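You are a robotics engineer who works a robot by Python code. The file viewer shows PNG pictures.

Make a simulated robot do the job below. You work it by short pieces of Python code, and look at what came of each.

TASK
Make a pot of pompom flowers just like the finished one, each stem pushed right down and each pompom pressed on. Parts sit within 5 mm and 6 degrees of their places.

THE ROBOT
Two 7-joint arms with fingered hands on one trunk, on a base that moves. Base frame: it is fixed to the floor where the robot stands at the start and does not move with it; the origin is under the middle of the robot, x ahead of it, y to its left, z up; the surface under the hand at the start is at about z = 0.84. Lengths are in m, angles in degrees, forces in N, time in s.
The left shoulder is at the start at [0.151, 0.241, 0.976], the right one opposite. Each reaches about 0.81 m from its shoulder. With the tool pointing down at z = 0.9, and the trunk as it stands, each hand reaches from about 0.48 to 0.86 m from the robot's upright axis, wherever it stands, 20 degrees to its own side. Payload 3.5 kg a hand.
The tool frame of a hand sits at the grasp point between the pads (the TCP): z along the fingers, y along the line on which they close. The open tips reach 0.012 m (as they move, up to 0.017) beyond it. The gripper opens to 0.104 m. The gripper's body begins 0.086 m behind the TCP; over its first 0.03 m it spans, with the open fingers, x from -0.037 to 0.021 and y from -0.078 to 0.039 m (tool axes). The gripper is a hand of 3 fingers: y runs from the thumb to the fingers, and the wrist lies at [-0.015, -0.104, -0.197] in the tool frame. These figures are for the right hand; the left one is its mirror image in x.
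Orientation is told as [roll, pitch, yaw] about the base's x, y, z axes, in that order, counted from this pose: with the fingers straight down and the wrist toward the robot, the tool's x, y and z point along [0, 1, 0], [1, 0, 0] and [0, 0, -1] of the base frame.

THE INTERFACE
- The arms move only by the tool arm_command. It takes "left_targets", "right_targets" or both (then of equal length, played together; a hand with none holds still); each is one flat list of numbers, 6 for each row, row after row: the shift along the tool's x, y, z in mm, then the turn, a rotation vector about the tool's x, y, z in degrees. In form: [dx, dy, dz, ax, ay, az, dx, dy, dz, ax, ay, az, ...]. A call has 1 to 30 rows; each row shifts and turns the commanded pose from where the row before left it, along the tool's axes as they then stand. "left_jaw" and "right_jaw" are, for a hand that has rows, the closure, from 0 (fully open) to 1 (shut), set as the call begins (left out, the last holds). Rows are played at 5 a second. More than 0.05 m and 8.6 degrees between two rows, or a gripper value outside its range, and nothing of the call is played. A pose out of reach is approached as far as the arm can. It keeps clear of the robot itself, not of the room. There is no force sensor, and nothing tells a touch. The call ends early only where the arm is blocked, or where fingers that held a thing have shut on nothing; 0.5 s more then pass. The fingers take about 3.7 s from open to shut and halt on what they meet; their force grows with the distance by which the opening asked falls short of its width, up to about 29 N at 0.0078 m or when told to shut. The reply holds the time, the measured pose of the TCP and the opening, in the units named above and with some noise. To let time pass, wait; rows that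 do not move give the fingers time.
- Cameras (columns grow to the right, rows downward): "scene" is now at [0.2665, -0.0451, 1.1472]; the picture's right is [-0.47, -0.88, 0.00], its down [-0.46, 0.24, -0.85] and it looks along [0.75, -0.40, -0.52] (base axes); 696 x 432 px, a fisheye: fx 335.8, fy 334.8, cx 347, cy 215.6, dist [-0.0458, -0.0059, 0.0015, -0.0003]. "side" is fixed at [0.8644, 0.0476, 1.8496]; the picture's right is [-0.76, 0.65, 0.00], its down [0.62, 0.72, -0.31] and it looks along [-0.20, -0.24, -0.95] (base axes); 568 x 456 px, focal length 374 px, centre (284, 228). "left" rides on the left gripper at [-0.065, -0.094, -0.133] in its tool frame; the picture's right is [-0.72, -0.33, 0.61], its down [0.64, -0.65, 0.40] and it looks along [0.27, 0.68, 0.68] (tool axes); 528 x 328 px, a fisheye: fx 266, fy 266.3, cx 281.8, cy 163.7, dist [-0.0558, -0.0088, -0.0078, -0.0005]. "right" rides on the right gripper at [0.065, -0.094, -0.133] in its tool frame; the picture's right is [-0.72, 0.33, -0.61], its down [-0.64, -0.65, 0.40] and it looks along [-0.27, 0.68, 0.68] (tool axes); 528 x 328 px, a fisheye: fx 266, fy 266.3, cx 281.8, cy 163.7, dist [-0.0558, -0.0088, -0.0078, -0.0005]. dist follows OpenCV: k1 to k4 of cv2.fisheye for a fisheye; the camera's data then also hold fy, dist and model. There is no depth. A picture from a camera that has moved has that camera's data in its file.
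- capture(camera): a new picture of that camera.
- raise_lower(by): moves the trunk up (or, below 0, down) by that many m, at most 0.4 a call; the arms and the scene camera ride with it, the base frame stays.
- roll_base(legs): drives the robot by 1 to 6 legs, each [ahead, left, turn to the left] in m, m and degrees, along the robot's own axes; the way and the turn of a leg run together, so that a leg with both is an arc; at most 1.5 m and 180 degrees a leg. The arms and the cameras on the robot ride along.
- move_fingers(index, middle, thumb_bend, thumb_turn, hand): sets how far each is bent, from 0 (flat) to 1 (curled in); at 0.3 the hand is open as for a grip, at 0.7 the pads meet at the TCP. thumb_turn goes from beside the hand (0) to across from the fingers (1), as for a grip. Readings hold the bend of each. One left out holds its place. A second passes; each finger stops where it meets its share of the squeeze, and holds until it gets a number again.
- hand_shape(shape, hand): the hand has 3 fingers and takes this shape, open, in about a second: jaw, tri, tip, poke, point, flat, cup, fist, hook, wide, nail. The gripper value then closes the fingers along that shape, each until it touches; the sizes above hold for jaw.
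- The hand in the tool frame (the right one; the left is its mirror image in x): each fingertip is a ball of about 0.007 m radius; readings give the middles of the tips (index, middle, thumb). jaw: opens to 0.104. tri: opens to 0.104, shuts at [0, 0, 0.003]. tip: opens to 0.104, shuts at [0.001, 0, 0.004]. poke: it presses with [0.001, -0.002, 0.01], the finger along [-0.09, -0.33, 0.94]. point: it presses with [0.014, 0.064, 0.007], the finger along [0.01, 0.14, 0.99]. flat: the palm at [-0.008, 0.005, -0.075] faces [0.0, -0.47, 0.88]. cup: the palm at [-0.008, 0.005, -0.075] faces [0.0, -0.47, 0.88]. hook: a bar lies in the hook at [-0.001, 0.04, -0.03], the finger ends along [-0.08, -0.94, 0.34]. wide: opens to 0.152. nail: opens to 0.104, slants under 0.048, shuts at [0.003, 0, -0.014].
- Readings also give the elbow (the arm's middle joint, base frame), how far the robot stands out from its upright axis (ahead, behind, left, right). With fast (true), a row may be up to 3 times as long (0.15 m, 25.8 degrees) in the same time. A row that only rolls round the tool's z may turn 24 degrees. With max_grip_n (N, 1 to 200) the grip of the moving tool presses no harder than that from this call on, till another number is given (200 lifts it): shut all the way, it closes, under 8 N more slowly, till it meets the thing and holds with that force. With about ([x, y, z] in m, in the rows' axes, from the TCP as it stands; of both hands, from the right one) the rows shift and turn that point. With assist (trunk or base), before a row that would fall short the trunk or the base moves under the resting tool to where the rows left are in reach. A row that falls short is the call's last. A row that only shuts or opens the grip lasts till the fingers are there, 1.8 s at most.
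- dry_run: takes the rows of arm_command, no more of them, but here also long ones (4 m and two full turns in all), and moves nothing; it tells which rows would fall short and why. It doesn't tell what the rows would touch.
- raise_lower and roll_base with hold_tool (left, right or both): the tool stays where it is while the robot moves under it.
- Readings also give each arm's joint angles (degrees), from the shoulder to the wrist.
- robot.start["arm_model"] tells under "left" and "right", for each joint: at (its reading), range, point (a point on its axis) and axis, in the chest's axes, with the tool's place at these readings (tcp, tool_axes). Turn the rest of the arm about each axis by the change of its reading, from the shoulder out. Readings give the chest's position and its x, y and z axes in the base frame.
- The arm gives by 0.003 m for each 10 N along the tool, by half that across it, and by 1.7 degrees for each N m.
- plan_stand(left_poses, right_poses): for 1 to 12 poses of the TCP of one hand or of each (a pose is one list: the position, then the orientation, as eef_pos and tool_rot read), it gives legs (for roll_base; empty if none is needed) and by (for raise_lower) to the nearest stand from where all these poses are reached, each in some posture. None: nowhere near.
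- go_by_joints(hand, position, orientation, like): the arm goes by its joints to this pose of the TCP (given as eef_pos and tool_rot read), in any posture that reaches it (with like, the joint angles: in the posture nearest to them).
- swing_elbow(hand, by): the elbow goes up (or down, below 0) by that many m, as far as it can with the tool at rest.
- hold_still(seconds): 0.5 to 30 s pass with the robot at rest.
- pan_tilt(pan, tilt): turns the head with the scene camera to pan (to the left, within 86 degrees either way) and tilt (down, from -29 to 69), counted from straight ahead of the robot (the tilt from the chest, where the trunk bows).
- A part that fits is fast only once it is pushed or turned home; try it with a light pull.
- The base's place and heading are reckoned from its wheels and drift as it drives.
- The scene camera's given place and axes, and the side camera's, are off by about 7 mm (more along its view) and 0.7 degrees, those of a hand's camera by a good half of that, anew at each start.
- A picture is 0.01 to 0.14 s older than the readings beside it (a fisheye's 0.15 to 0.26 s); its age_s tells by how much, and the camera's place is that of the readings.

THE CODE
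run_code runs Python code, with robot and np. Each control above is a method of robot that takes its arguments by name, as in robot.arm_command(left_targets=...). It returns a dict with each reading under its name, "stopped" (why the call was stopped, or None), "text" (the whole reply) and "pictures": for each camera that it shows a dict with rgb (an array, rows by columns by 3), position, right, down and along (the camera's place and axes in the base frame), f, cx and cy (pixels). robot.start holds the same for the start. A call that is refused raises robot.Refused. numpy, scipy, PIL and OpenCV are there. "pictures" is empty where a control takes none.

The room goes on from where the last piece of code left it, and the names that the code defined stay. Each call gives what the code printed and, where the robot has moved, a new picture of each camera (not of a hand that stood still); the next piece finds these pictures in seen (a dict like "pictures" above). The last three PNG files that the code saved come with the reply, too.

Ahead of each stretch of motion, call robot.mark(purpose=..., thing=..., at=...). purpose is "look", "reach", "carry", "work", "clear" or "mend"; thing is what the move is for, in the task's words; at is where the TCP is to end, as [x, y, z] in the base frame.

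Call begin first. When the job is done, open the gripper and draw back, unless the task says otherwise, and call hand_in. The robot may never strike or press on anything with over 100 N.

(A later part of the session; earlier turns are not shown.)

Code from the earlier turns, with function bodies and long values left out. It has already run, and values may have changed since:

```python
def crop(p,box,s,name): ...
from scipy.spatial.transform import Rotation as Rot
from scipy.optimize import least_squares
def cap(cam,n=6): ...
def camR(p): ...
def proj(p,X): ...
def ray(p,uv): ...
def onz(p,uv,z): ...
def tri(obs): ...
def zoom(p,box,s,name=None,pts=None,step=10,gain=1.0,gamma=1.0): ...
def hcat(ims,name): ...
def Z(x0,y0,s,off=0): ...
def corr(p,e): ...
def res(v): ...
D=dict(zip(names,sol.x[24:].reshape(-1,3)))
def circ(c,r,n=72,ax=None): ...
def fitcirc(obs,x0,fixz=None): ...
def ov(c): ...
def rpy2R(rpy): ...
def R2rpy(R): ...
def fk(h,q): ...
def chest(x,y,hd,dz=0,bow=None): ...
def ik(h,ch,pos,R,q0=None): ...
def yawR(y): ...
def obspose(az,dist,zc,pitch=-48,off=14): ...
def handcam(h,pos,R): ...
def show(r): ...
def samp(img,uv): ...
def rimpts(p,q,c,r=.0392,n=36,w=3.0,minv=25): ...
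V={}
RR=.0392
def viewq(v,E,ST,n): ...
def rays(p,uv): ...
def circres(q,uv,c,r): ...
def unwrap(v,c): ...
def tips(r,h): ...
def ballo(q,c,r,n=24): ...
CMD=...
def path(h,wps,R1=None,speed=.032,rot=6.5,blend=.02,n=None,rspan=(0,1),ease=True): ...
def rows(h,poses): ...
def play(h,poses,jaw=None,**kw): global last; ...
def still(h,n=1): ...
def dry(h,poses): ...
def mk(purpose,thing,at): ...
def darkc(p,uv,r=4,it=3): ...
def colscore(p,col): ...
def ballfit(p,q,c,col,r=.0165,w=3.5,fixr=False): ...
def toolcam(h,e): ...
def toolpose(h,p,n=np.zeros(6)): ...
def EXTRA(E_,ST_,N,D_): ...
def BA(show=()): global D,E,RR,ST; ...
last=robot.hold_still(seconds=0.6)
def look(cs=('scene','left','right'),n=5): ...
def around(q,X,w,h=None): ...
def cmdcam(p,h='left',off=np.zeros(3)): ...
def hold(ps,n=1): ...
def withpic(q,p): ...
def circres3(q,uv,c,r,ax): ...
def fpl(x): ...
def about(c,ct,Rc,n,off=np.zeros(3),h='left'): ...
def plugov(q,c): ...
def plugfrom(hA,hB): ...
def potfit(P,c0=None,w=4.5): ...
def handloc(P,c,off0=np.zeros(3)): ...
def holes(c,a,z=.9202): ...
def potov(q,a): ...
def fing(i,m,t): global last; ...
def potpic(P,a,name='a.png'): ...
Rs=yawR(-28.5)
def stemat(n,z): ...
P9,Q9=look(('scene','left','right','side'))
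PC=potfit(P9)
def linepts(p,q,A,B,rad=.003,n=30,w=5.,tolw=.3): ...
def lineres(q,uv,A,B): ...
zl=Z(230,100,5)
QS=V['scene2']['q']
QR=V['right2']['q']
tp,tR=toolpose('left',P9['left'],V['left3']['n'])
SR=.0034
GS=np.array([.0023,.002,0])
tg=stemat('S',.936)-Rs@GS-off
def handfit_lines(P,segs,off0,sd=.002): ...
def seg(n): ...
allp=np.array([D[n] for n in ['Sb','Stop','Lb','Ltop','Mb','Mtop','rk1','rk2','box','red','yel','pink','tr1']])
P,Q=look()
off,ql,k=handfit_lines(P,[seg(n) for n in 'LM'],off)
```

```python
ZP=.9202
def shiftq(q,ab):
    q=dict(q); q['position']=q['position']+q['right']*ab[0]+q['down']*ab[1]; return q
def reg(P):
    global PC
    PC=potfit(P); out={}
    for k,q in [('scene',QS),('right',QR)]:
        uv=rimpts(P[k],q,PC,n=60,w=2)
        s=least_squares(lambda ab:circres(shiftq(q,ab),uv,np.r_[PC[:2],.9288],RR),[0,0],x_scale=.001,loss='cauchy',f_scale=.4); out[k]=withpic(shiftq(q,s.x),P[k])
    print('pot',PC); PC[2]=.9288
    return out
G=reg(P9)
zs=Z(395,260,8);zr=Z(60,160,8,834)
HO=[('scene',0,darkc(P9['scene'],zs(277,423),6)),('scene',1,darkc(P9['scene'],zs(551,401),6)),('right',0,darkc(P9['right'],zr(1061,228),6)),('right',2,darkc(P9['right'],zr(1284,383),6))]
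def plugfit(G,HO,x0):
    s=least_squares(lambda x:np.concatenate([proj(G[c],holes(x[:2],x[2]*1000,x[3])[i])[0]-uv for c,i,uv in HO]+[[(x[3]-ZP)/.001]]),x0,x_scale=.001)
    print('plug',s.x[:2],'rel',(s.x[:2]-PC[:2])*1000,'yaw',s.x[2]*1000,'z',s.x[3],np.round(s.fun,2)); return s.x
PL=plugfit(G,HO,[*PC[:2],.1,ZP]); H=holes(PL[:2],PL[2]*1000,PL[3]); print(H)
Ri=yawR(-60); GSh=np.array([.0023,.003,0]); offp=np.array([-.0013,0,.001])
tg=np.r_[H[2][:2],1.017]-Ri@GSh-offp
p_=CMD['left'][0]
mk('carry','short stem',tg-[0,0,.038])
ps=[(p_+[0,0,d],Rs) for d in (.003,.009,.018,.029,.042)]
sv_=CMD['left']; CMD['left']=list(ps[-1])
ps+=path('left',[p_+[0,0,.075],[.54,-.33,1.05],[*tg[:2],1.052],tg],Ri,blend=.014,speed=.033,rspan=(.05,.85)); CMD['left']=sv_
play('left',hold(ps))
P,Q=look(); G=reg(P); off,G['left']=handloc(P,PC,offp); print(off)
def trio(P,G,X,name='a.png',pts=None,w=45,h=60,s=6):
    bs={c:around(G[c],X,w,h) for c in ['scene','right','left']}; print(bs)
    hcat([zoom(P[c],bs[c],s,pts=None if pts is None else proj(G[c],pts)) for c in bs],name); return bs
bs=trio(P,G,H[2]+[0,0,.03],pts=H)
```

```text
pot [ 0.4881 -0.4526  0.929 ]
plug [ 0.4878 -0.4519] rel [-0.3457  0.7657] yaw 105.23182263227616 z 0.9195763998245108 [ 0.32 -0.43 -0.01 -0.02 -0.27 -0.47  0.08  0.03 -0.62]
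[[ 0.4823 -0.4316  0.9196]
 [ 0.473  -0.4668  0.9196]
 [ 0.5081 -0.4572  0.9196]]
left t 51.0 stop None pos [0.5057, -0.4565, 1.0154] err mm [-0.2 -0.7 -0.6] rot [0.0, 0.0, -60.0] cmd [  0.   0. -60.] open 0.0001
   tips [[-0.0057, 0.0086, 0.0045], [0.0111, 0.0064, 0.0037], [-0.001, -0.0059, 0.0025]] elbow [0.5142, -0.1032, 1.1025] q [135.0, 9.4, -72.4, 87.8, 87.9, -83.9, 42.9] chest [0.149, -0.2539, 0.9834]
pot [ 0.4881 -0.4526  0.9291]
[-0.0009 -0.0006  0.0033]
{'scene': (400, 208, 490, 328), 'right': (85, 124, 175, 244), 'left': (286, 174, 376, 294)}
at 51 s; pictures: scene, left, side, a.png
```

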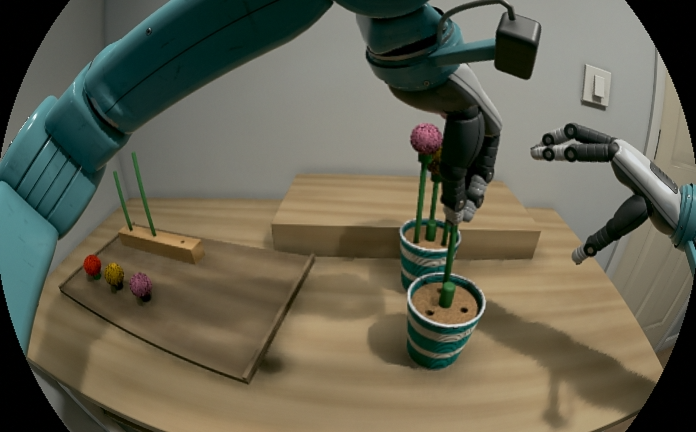

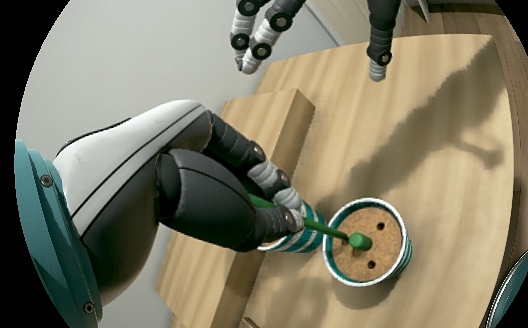

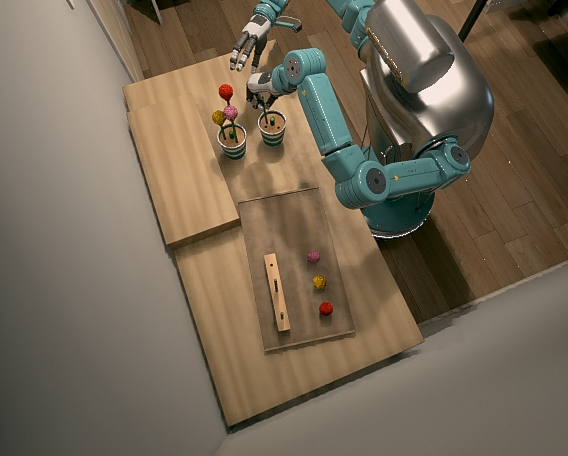

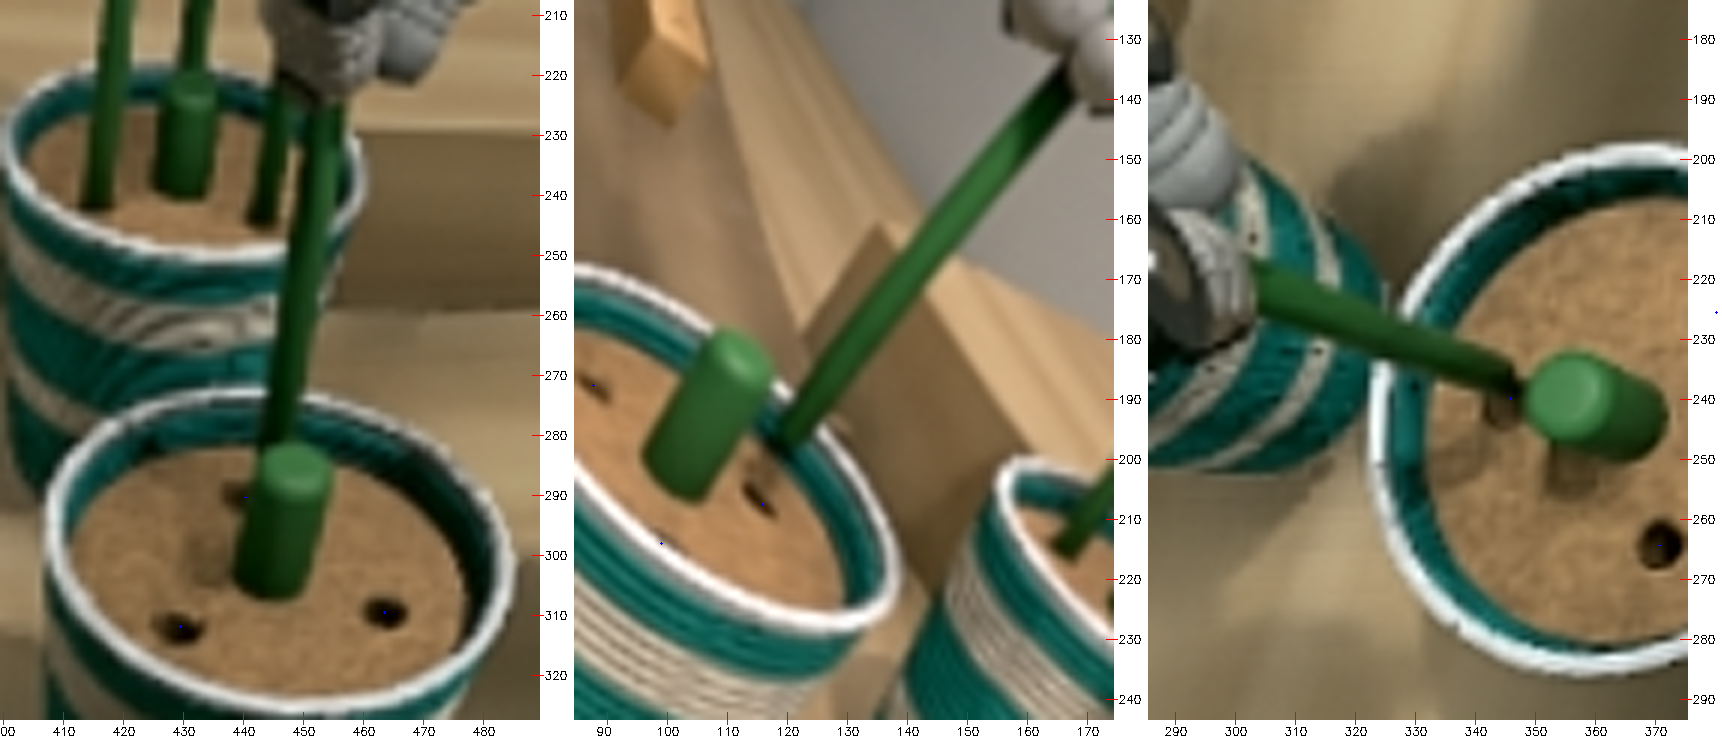

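```python
def stemfit(P,G,A,B,cs=('scene','right','left'),w0=6):
    A=np.array(A,float);B=np.array(B,float)
    for w in (w0,2.5):
        ob={c:linepts(P[c],G[c],A,B,SR,n=50,w=w,tolw=.22) for c in cs}
        f=lambda x:np.concatenate([lineres(G[c],ob[c],np.r_[x[:2],A[2]],np.r_[x[2:],B[2]]) for c in cs])
        s=least_squares(f,np.r_[A[:2],B[:2]],x_scale=.001,loss='soft_l1',f_scale=.3); A[:2]=s.x[:2];B[:2]=s.x[2:]
    print('stem',{c:(len(ob[c]),round(float(np.mean(lineres(G[c],ob[c],A,B))),2),round(float(np.std(lineres(G[c],ob[c],A,B))),2)) for c in cs if len(ob[c])},'tilt',np.degrees((B-A)[:2]/(B-A)[2]))
    return A,B
def atz(L,z): A,B=L; return A+(B-A)*(z-A[2])/(B[2]-A[2])
def holereg(P,G,H,spec):
    for c,idx in spec.items():
        ob=[(i,darkc(P[c],proj(G[c],H[i])[0],6)) for i in idx]
        print(c,'hole res',[np.round(uv-proj(G[c],H[i])[0],2).tolist() for i,uv in ob])
        s=least_squares(lambda ab:np.concatenate([proj(shiftq(G[c],ab),H[i])[0]-uv for i,uv in ob]),[0,0],x_scale=.001); G[c]=shiftq(G[c],s.x)
holereg(P,G,H,dict(scene=[0,1],right=[0,2],left=[0,1]))
Ls=stemfit(P,G,H[2]+[0,0,.014],H[2]+[0,0,.082]); print((atz(Ls,.929)-H[2])*1000)
L2=stemfit(P,G,*Ls,cs=('scene','right')); print((atz(L2,.929)-H[2])*1000)
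pts=np.array([atz(Ls,z) for z in np.arange(.92,1.01,.005)]+list(circ(H[2],.004,16)))
trio(P,G,H[2]+[0,0,.01],pts=pts,w=20,h=25,s=13);
```

```text
scene hole res [[-0.17, 0.58], [0.2, 0.13]]
right hole res [[0.06, 0.19], [0.56, -3.39]]
left hole res [[0.35, -0.14], [0.03, 0.25]]
stem {'scene': (20, 0.03, 0.27), 'right': (49, 0.0, 0.06), 'left': (17, -0.02, 0.16)} tilt [ 4.0808 -1.0177]
[-4.5773 -0.3814  9.4236]
stem {'scene': (20, -0.0, 0.26), 'right': (49, 0.0, 0.06)} tilt [ 3.8366 -1.1981]
[-4.4396 -0.2785  9.4236]
{'scene': (422, 258, 462, 308), 'right': (100, 173, 140, 223), 'left': (321, 213, 361, 263)}
at 51 s; pictures: a.png
```

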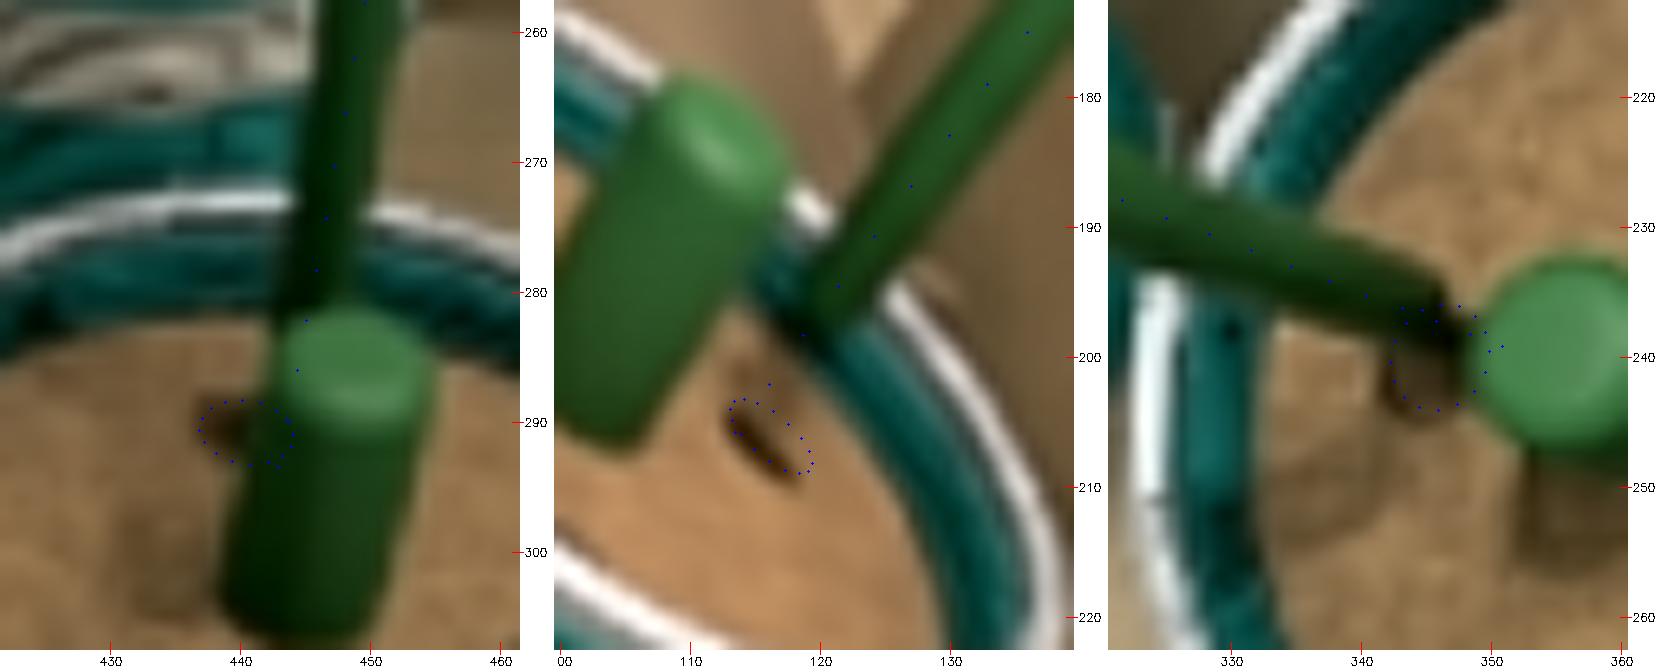

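```python
G=reg(P); off,G['left']=handloc(P,PC,off); holereg(P,G,H,dict(scene=[0,1],left=[0,1]))
Ls=stemfit(P,G,*Ls); HT=H[2]+[.0005,.0003,0]; print((atz(Ls,.931)-HT)*1000)
def upright(L):
    a=L[1]-L[0]; a/=np.linalg.norm(a); rv=np.cross(a,[0,0,1]); s=np.linalg.norm(rv); return Rot.from_rotvec(rv/max(s,1e-9)*np.arcsin(s)).as_matrix()
play('left',hold(about(atz(Ls,.931),np.r_[HT[:2],.9255],upright(Ls),3,off)))
P,Q=look(); G=reg(P); off,G['left']=handloc(P,PC,off); print(off); holereg(P,G,H,dict(scene=[0,1],left=[0,1]))
Ls=stemfit(P,G,HT+[0,0,.010],HT+[0,0,.076]); print((atz(Ls,.925)-HT)*1000)
pts=np.array([atz(Ls,z) for z in np.arange(.92,1.01,.005)]+list(circ(HT,.004,16)))
trio(P,G,H[2]+[0,0,.01],pts=pts,w=20,h=25,s=13);
```

```text
pot [ 0.4881 -0.4526  0.9291]
scene hole res [[-0.16, 0.58], [0.21, 0.13]]
left hole res [[0.35, -0.14], [0.03, 0.24]]
stem {'scene': (21, -0.01, 0.3), 'right': (47, -0.0, 0.07), 'left': (18, 0.04, 0.15)} tilt [ 4.2503 -0.8869]
[-5.6815 -0.4352 11.4236]
left t 51.9 stop None pos [0.5042, -0.4539, 1.0121] err mm [-0.9  0.1  1.7] rot [3.4, -2.7, -59.9] cmd [  3.2  -2.9 -60.1] open 0.0001
   tips [[-0.0057, 0.0086, 0.0045], [0.0111, 0.0064, 0.0037], [-0.001, -0.0059, 0.0025]] elbow [0.5131, -0.0994, 1.1085] q [135.6, 10.5, -73.4, 92.5, 84.4, -83.3, 45.3] chest [0.1489, -0.2539, 0.9834]
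pot [ 0.4881 -0.4525  0.9291]
[-0.0017  0.0002  0.0009]
scene hole res [[-0.11, 0.62], [0.16, 0.13]]
left hole res [[0.22, -0.22], [-0.06, 0.28]]
stem {'scene': (7, -0.27, 0.2), 'right': (46, -0.01, 0.09), 'left': (18, 0.05, 0.24)} tilt [ 1.5172 -0.1   ]
[-1.1467  0.7492  5.4236]
{'scene': (422, 258, 462, 308), 'right': (100, 175, 140, 225), 'left': (322, 209, 362, 259)}
at 52 s; pictures: scene, left, side, a.png
```

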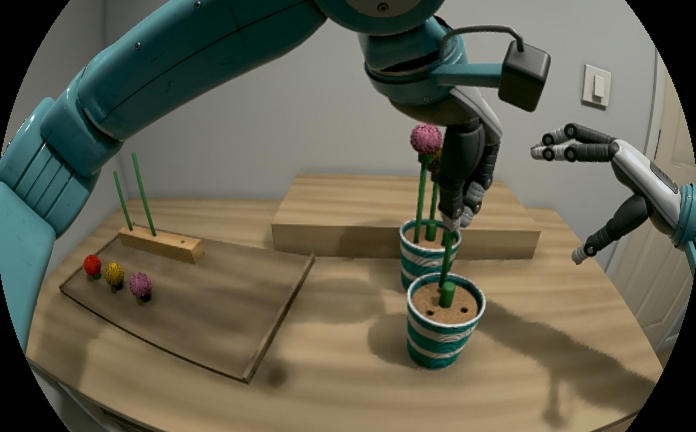

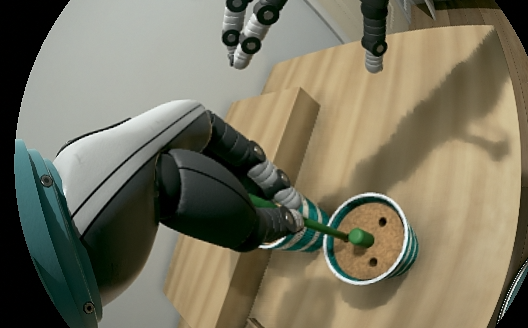

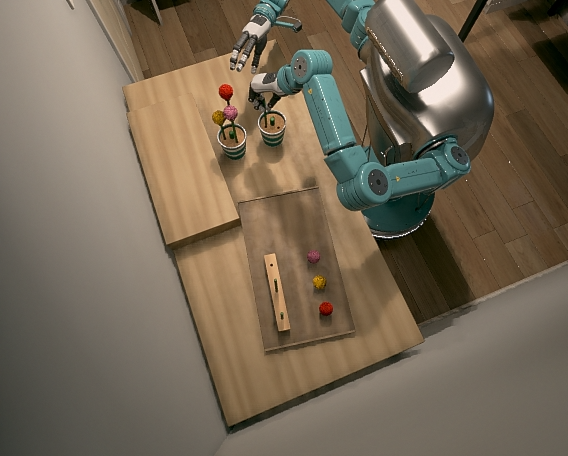

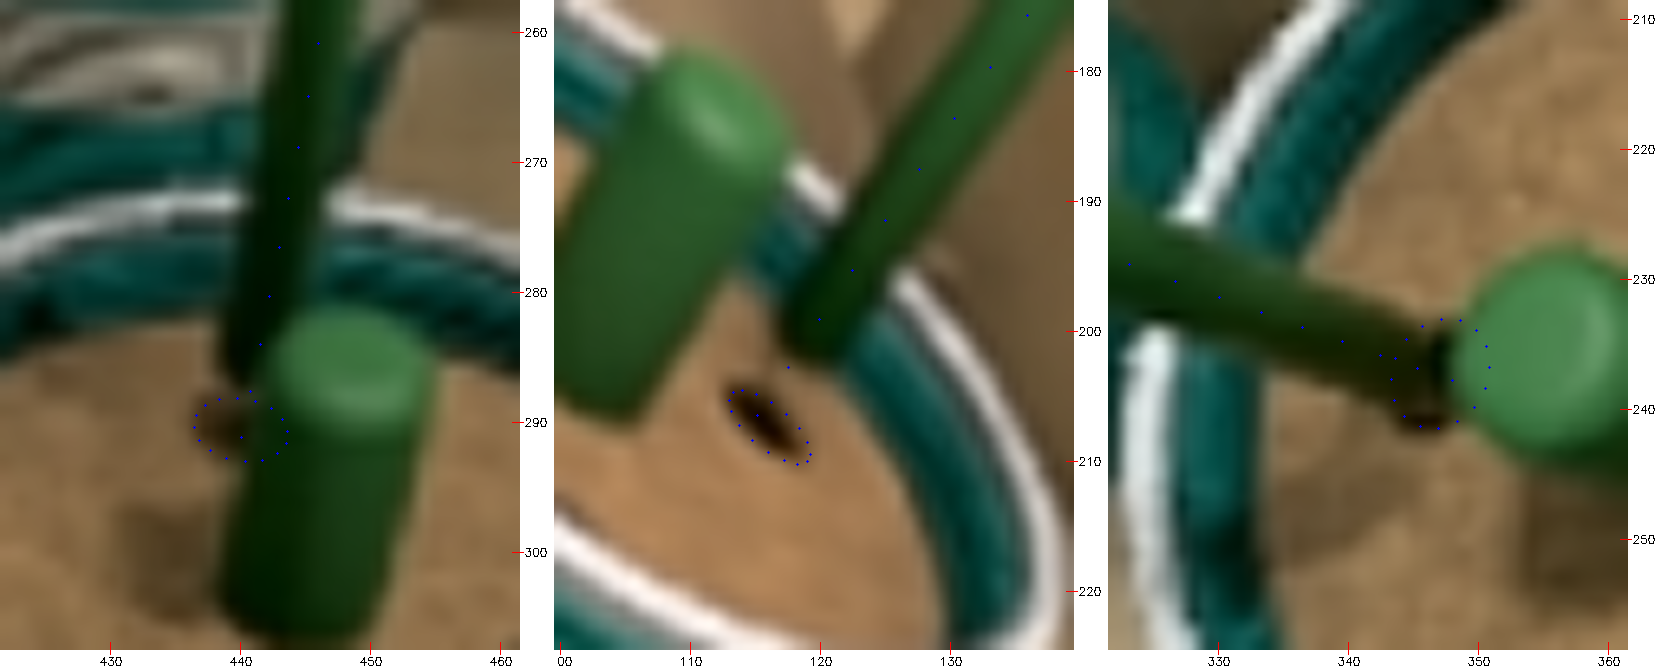

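```python
HT=HT+[-.0003,.0004,0]
Rc=Rot.from_rotvec(Rot.from_matrix(upright(Ls)).as_rotvec()*.7).as_matrix()
ps=about(atz(Ls,.927),np.r_[HT[:2],.9225],Rc,2,off)
ps+=[(ps[-1][0]-[0,0,d],ps[-1][1]) for d in (.002,.004,.0065,.009)]
mk('work','short stem',ps[-1][0]-[0,0,.019])
play('left',ps)
P,Q=look(); G=reg(P); off,G['left']=handloc(P,PC,off); print(off); holereg(P,G,H,dict(scene=[0,1],left=[0,1]))
Ls=stemfit(P,G,HT+[0,0,.006],HT+[0,0,.062]); print((atz(Ls,.92)-HT)*1000)
pts=np.array([atz(Ls,z) for z in np.arange(.92,1.04,.005)]+list(circ(HT,.004,16)))
trio(P,G,H[2]+[0,0,.01],pts=pts,w=20,h=25,s=13);
zoom(P['right'],(100,90,220,220),7,'b.png',pts=proj(G['right'],pts));
```

```text
left t 53.4 stop None pos [0.5056, -0.454, 0.9975] err mm [1.3 0.2 0.7] rot [4.0, -3.4, -59.9] cmd [  4.1  -3.5 -60.1] open 0.0001
   tips [[-0.0057, 0.0086, 0.0045], [0.0111, 0.0064, 0.0037], [-0.001, -0.0059, 0.0025]] elbow [0.5171, -0.1006, 1.0971] q [134.3, 11.2, -74.5, 95.5, 82.1, -82.2, 47.0] chest [0.149, -0.2539, 0.9834]
pot [ 0.4881 -0.4525  0.9291]
[-0.0009  0.0011  0.0024]
scene hole res [[-0.04, 0.61], [0.17, 0.11]]
left hole res [[0.38, -0.31], [0.08, -0.03]]
stem {'scene': (8, 0.04, 0.25), 'right': (41, 0.0, 0.08), 'left': (21, -0.01, 0.14)} tilt [0.1811 0.3849]
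[0.4402 0.7881 0.4236]
{'scene': (422, 258, 462, 308), 'right': (100, 175, 140, 225), 'left': (316, 206, 356, 256)}
at 53 s; pictures: scene, left, side, a.png, b.png
```

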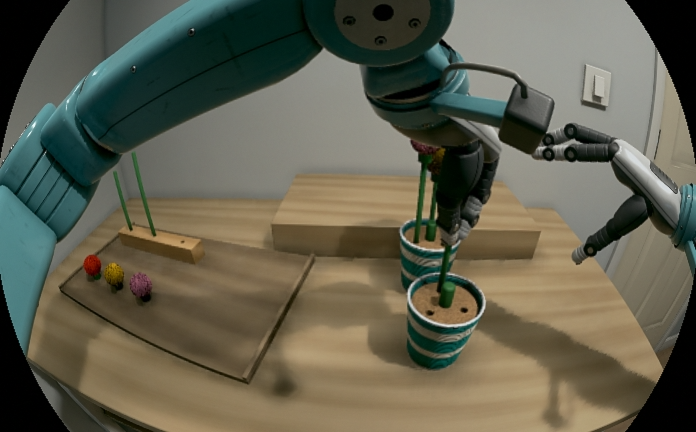

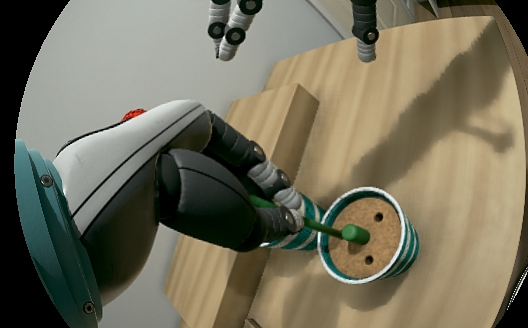

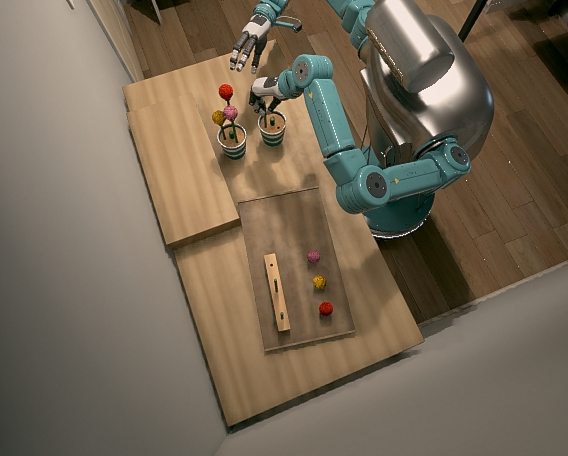

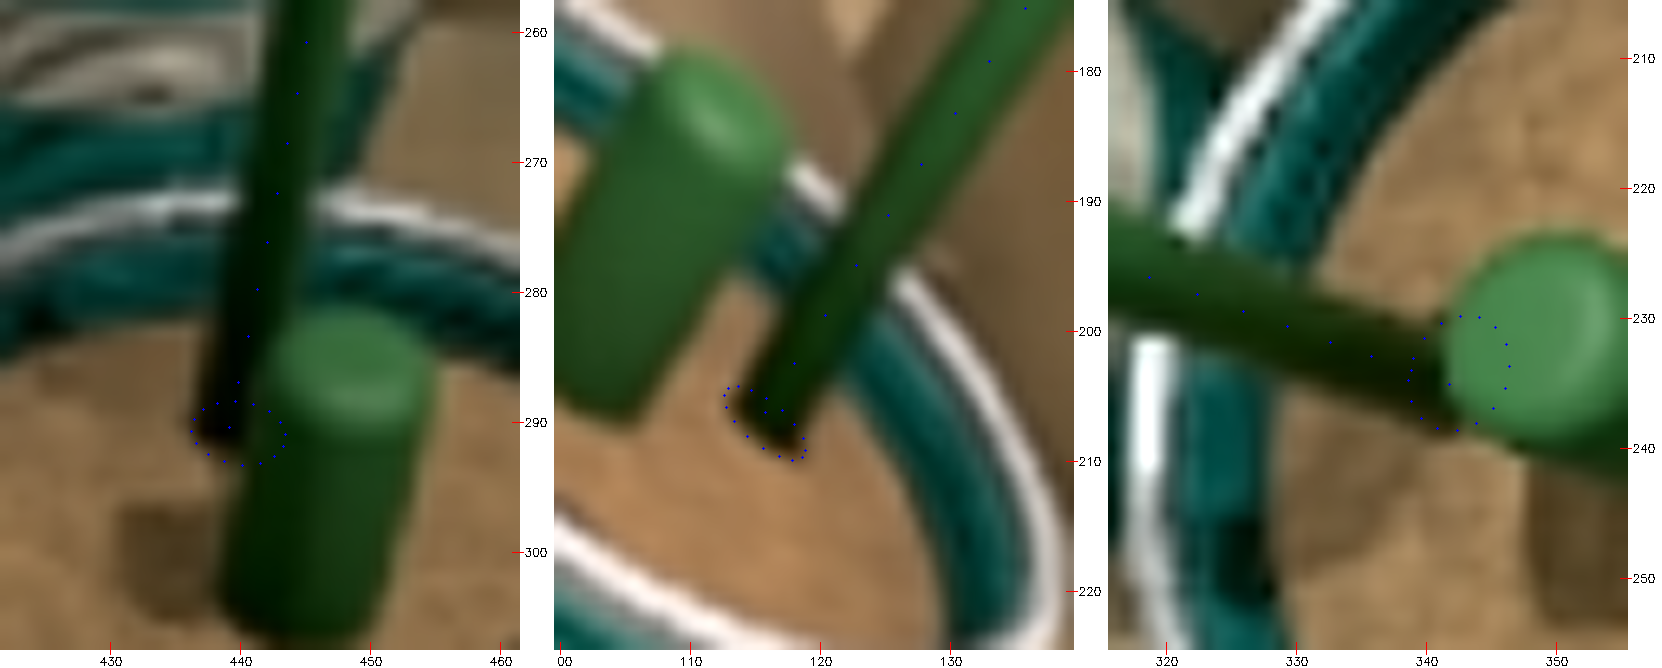

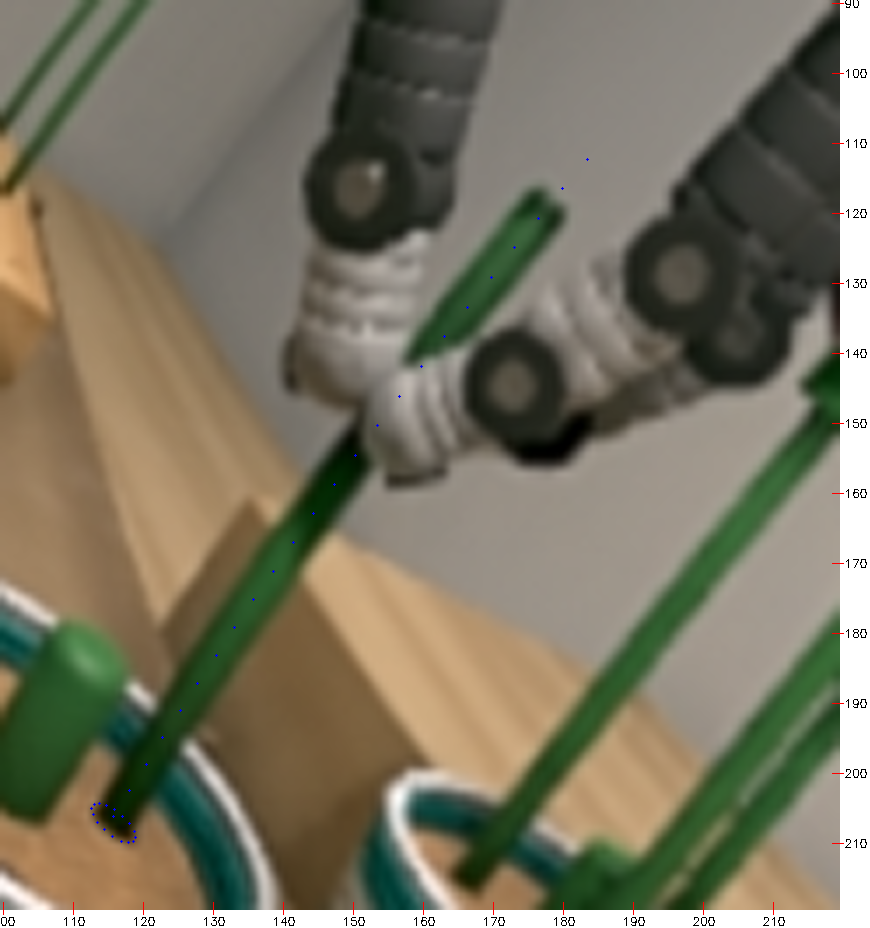

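```python
p_,R_=CMD['left']
h0=holes(PL[:2],PL[2]*1000)[2]; dh=holes(PL[:2],92)[2]-h0+[-.0004,-.0006,0]
play('left',[(p_+dh*k-[0,0,d],R_) for d,k in [(.004,0),(.008,.1),(.012,.4),(.015,.75),(.018,1)]])
def stemtop(P,G,L,z0,c='right',span=.02):
    z=np.arange(z0-span,z0+span,.0002); U=proj(G[c],np.array([atz(L,t) for t in z])); g=samp(colscore(P[c],'green'),U); Rr=samp(P[c]['rgbf'][...,0],U)
    i=np.where(g>.12)[0][-1]; lo=Rr[max(i-12,0)]; hi=Rr[min(i+16,len(z)-1)]
    j=max(i-12,0)
    while Rr[j]<(lo+hi)/2 and j<len(z)-1: j+=1
    return z[j]
def replug(P,G,a0,spec):
    global PL,H
    H0=holes(PC[:2]+(PL[:2]-PCo[:2]),a0,PL[3])
    PL=plugfit(G,[(c,i,darkc(P[c],proj(G[c],H0[i])[0],6,it=6)) for c in spec for i in spec[c]],[*PC[:2],a0/1000,ZP]); H=holes(PL[:2],PL[2]*1000,PL[3])
PCo=PC.copy()
P,Q=look(); G=reg(P); off,G['left']=handloc(P,PC,off); print(off); replug(P,G,96,dict(scene=[0,1],left=[0,1],right=[0]))
Ls=stemfit(P,G,H[2]+[0,0,.006],H[2]+[0,0,.085]); print((atz(Ls,.92)-H[2])*1000,'top',stemtop(P,G,Ls,1.01))
pts=np.array([atz(Ls,z) for z in np.arange(.92,1.04,.01)]+list(H))
trio(P,G,H[2]+[0,0,.035],pts=pts,w=45,h=55,s=6);
```

```text
left t 54.7 stop None pos [0.5023, -0.4598, 0.9796] err mm [ 0.2 -0.5  0.8] rot [4.0, -3.4, -59.9] cmd [  4.1  -3.5 -60.1] open 0.0001
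   tips [[-0.0057, 0.0086, 0.0045], [0.0111, 0.0064, 0.0037], [-0.001, -0.0059, 0.0025]] elbow [0.5169, -0.0969, 1.0925] q [133.5, 11.0, -76.9, 97.2, 80.8, -80.0, 49.2] chest [0.1479, -0.2525, 0.984]
pot [ 0.488  -0.4522  0.9292]
[-0.0013  0.0012  0.0032]
plug [ 0.4874 -0.4515] rel [-0.6187  0.7646] yaw 105.58996637740522 z 0.9196556700643529 [ 0.13 -0.34  0.17 -0.23 -0.06  0.31  0.12 -0.21 -0.19 -0.23 -0.54]
stem {'scene': (4, 0.0, 0.17), 'right': (29, -0.01, 0.12), 'left': (10, -0.01, 0.09)} tilt [-0.96   -2.7502]
[-0.4563 -0.6441  0.3443] top 1.0113999999999976
{'scene': (400, 210, 490, 320), 'right': (88, 125, 178, 235), 'left': (258, 172, 348, 282)}
at 55 s; pictures: scene, left, side, a.png
```

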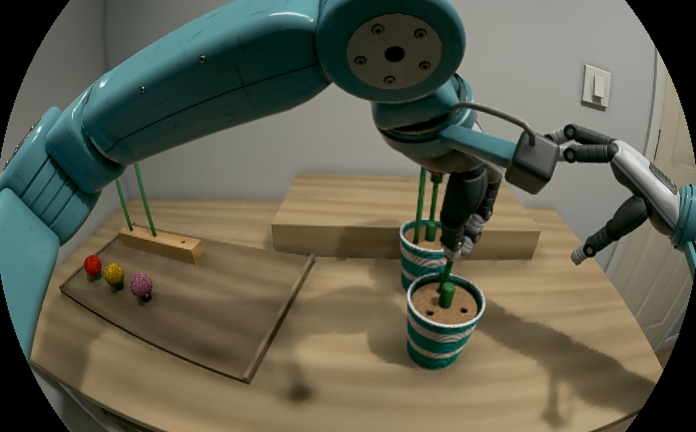

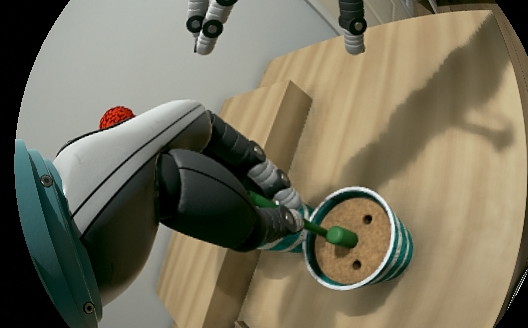

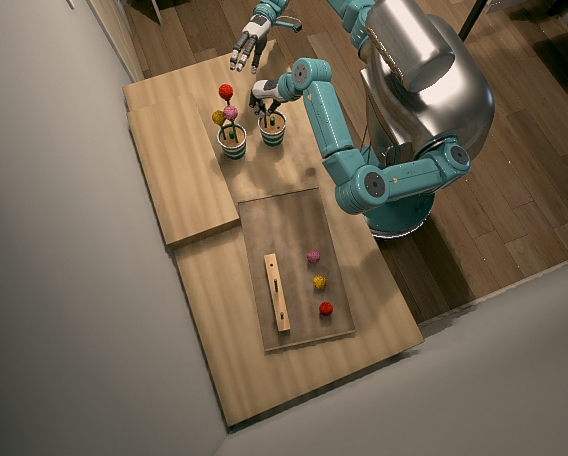

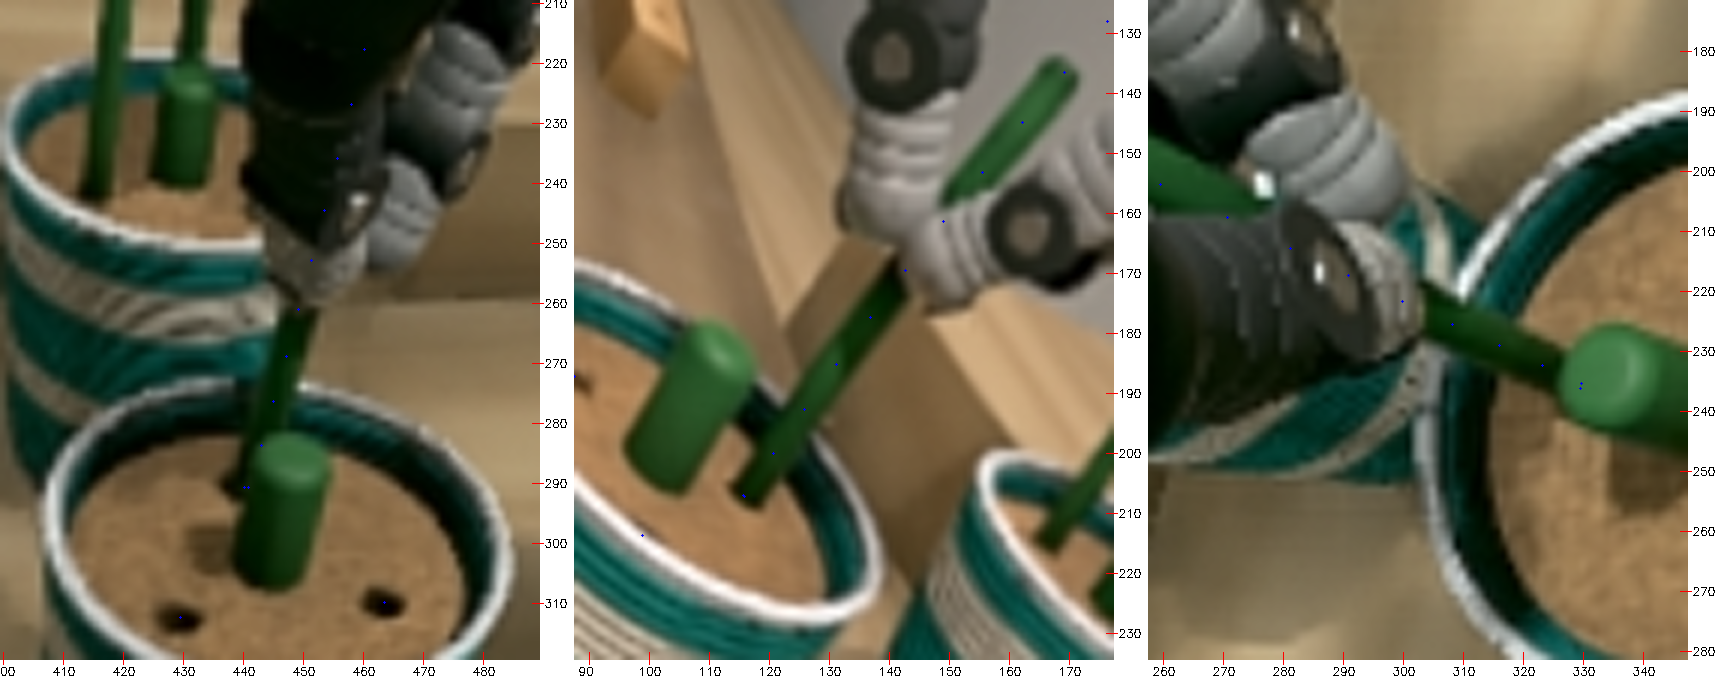

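```python
p_,R_=CMD['left']; dh=np.r_[(H[2]-atz(Ls,.979))[:2],0]; print(dh)
play('left',hold([(p_+dh*k-[0,0,d],R_) for d,k in [(.001,.6),(.003,1),(.006,1),(.009,1),(.012,1)]]))
def check(i,z0,zl=None,spec=None,pic=True):
    global P,G,off,Ls,PCo
    PCo=PC.copy(); P,Q=look(); G=reg(P); off,G['left']=handloc(P,PC,off); print('off',off)
    if spec: replug(P,G,PL[2]*1000,spec)
    Ls=stemfit(P,G,H[i]+[0,0,.006],np.r_[H[i][:2],z0-.005]); zt=stemtop(P,G,Ls,z0); print((atz(Ls,.92)-H[i])*1000,'top',zt)
    pts=np.array([atz(Ls,z) for z in np.arange(.92,z0+.02,.01)]+list(H))
    hh=int((z0-.92)*550)+12
    if pic: trio(P,G,np.r_[H[i][:2],(z0+.91)/2],pts=pts,w=int(hh*.85),h=hh,s=max(3,int(330/hh)))
    return zt
check(2,1.003,spec=dict(scene=[0,1],left=[0,1],right=[0]))
```

```text
[0.0014 0.0035 0.    ]
left t 56.4 stop None pos [0.5039, -0.4565, 0.9672] err mm [ 0.3 -0.7  0.4] rot [4.0, -3.3, -59.9] cmd [  4.1  -3.5 -60.1] open 0.0001
   tips [[-0.0053, 0.0039, 0.0036], [0.0119, 0.0109, 0.0049], [0.0008, -0.0077, 0.0016]] elbow [0.521, -0.095, 1.0916] q [132.2, 12.0, -77.6, 99.1, 79.5, -79.4, 50.0] chest [0.1479, -0.2525, 0.9839]
pot [ 0.4882 -0.4524  0.9289]
off [-0.0011  0.0003  0.0016]
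plug [ 0.4876 -0.4521] rel [-0.5986  0.3159] yaw 105.09038404378414 z 0.9195360324048542 [ 0.22 -0.32  0.27 -0.18 -0.1   0.32  0.07 -0.18 -0.19 -0.33 -0.66]
stem {'scene': (4, -0.14, 0.56), 'right': (24, 0.01, 0.13), 'left': (6, -0.02, 0.31)} tilt [9.3179 4.152 ]
[-0.3874 -0.6267  0.464 ] top 1.0025999999999977
{'scene': (398, 206, 494, 320), 'right': (86, 122, 182, 236), 'left': (243, 159, 339, 273)}
at 56 s; pictures: scene, left, side, a.png
```

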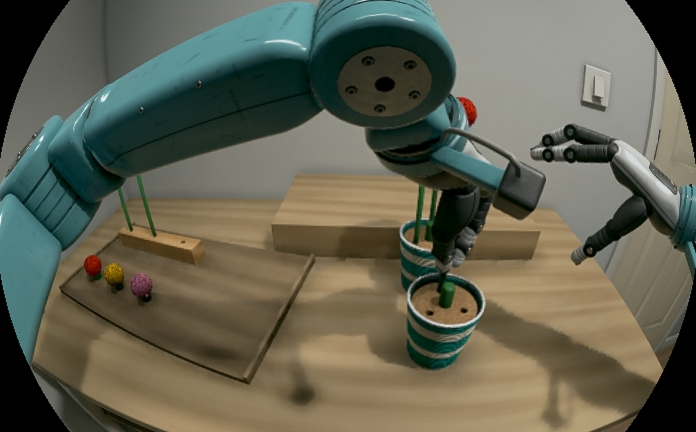

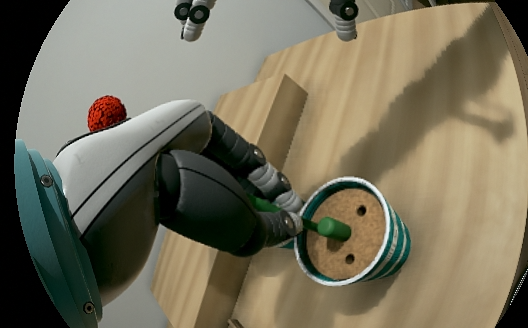

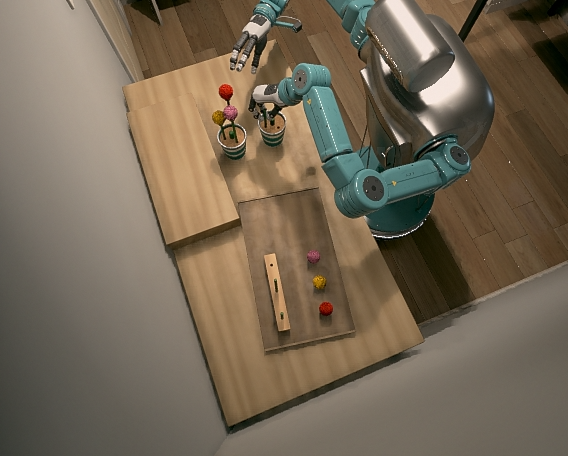

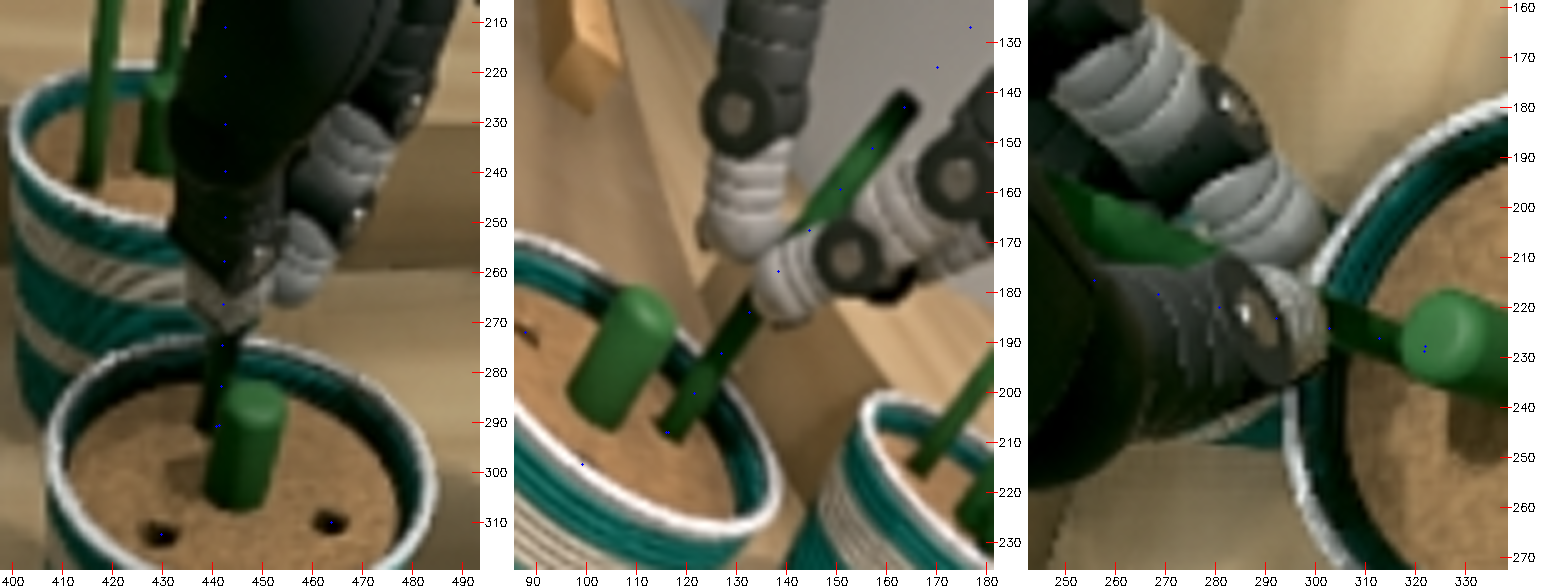

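```python
Pseat=P
p_,R_=CMD['left']
play('left',hold([(p_+[0,0,d],R_) for d in (.002,.004,.0055)]))
P,Q=look(); G=reg(P); off,G['left']=handloc(P,PC,off); print(off)
Lv=(H[2],H[2]+[0,0,.1]); print(stemtop(P,G,Lv,1.005),stemtop(Pseat,G,Lv,1.005))
pts=np.array([atz(Lv,z) for z in np.arange(.92,1.02,.01)]+list(H)+[[*PL[:2],.944]])
trio(P,G,np.r_[PC[:2],.955],pts=pts,w=55,h=57,s=5);
```

```text
left t 57.4 stop None pos [0.5029, -0.4563, 0.9727] err mm [-0.7 -0.5  0.4] rot [4.2, -3.3, -60.0] cmd [  4.1  -3.5 -60.1] open 0.0001
   tips [[-0.0059, 0.0075, 0.0041], [0.0106, 0.0012, 0.0018], [-0.0024, -0.0042, 0.0019]] elbow [0.5216, -0.0948, 1.0889] q [132.6, 11.8, -77.1, 98.5, 80.1, -79.8, 49.5] chest [0.1478, -0.2525, 0.984]
pot [ 0.4881 -0.4523  0.9289]
[-0.0012  0.0005  0.0001]
1.0087999999999973 1.0041999999999978
{'scene': (396, 220, 506, 334), 'right': (64, 117, 174, 231), 'left': (263, 165, 373, 279)}
at 58 s; pictures: scene, left, side, a.png
```

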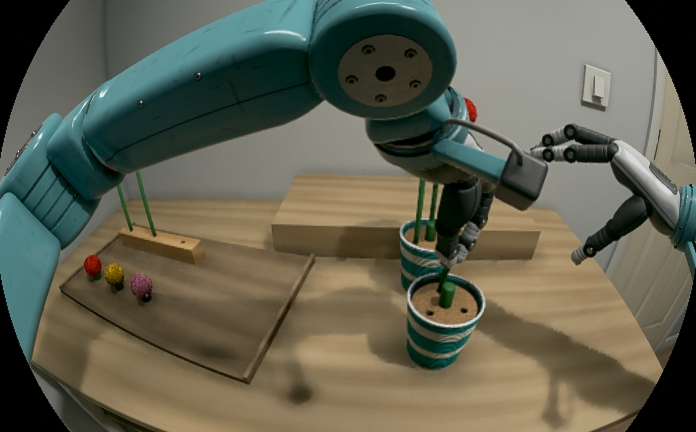

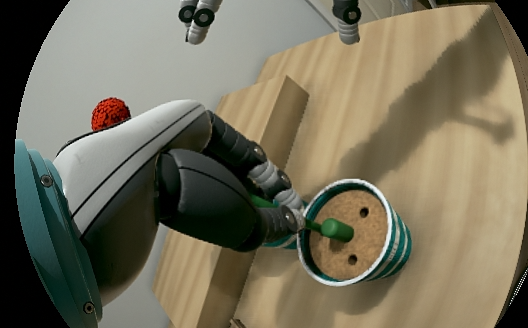

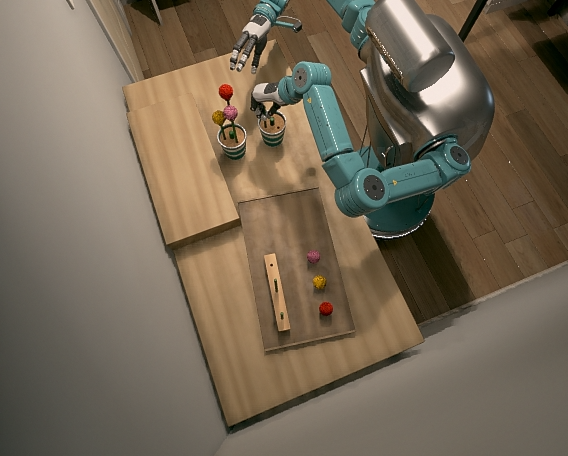

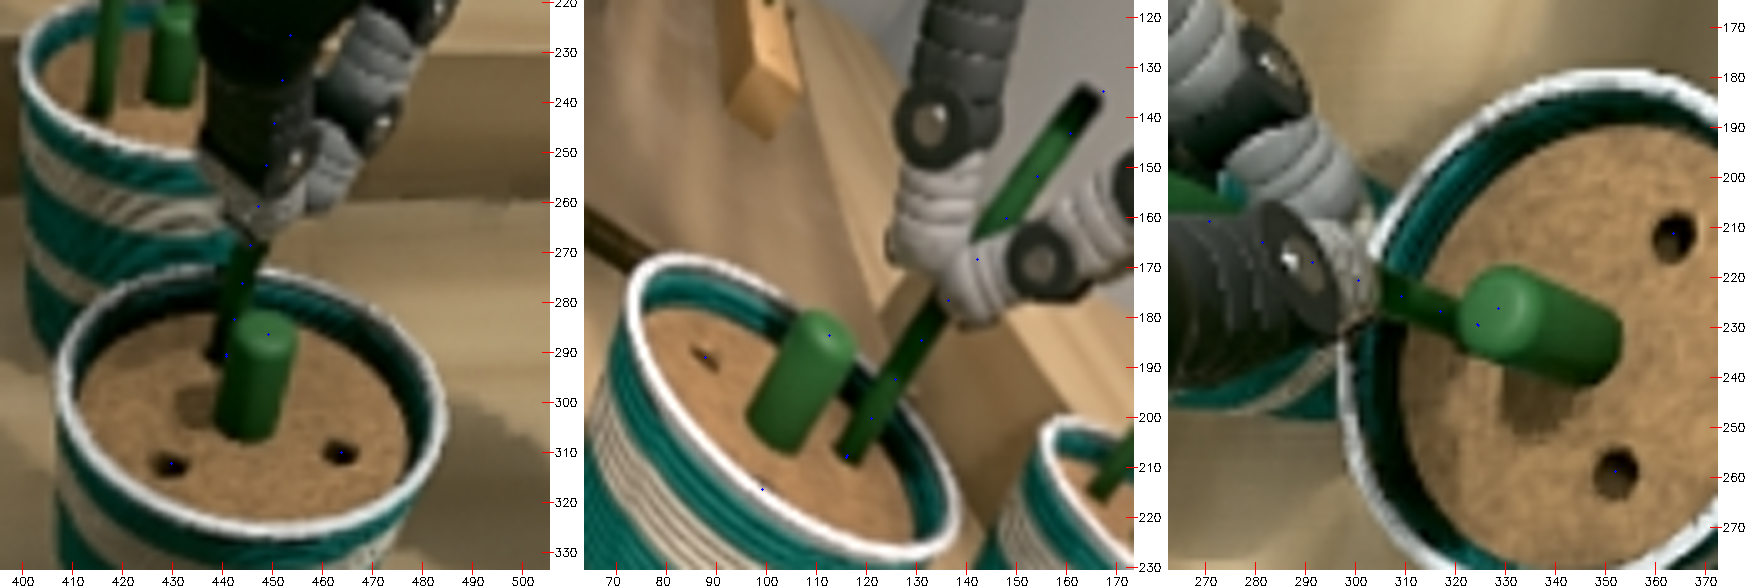

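```python
print(last['left_bend'])
fing(.715,.715,.74)
P,Q=look(); G=reg(P); off,G['left']=handloc(P,PC,off); print(off,stemtop(P,G,Lv,1.005))
trio(P,G,np.r_[H[2][:2],.965],pts=pts,w=55,h=57,s=5);
```

```text
[0.7, 0.72, 0.7, 1.0]
fingers t 58.8 None [0.71, 0.71, 0.72, 1.0] [[-0.0059, 0.0054, 0.0035], [0.0097, 0.0014, 0.0035], [0.0007, -0.0034, 0.0025]] 0.0001 [-0.6 -0.4  0.5]
pot [ 0.4882 -0.4523  0.9289]
Traceback (most recent call last):
  File "code50", line 4, in <module>
    P,Q=look(); G=reg(P); off,G['left']=handloc(P,PC,off); print(off,stemtop(P,G,Lv,1.005))
                                                                     ~~~~~~~^^^^^^^^^^^^^^
  File "code47", line 7, in stemtop
    i=np.where(g>.12)[0][-1]; lo=Rr[max(i-12,0)]; hi=Rr[min(i+16,len(z)-1)]
      ~~~~~~~~~~~~~~~~~~^^^^
IndexError: index -1 is out of bounds for axis 0 with size 0
at 60 s; pictures: scene, side
```

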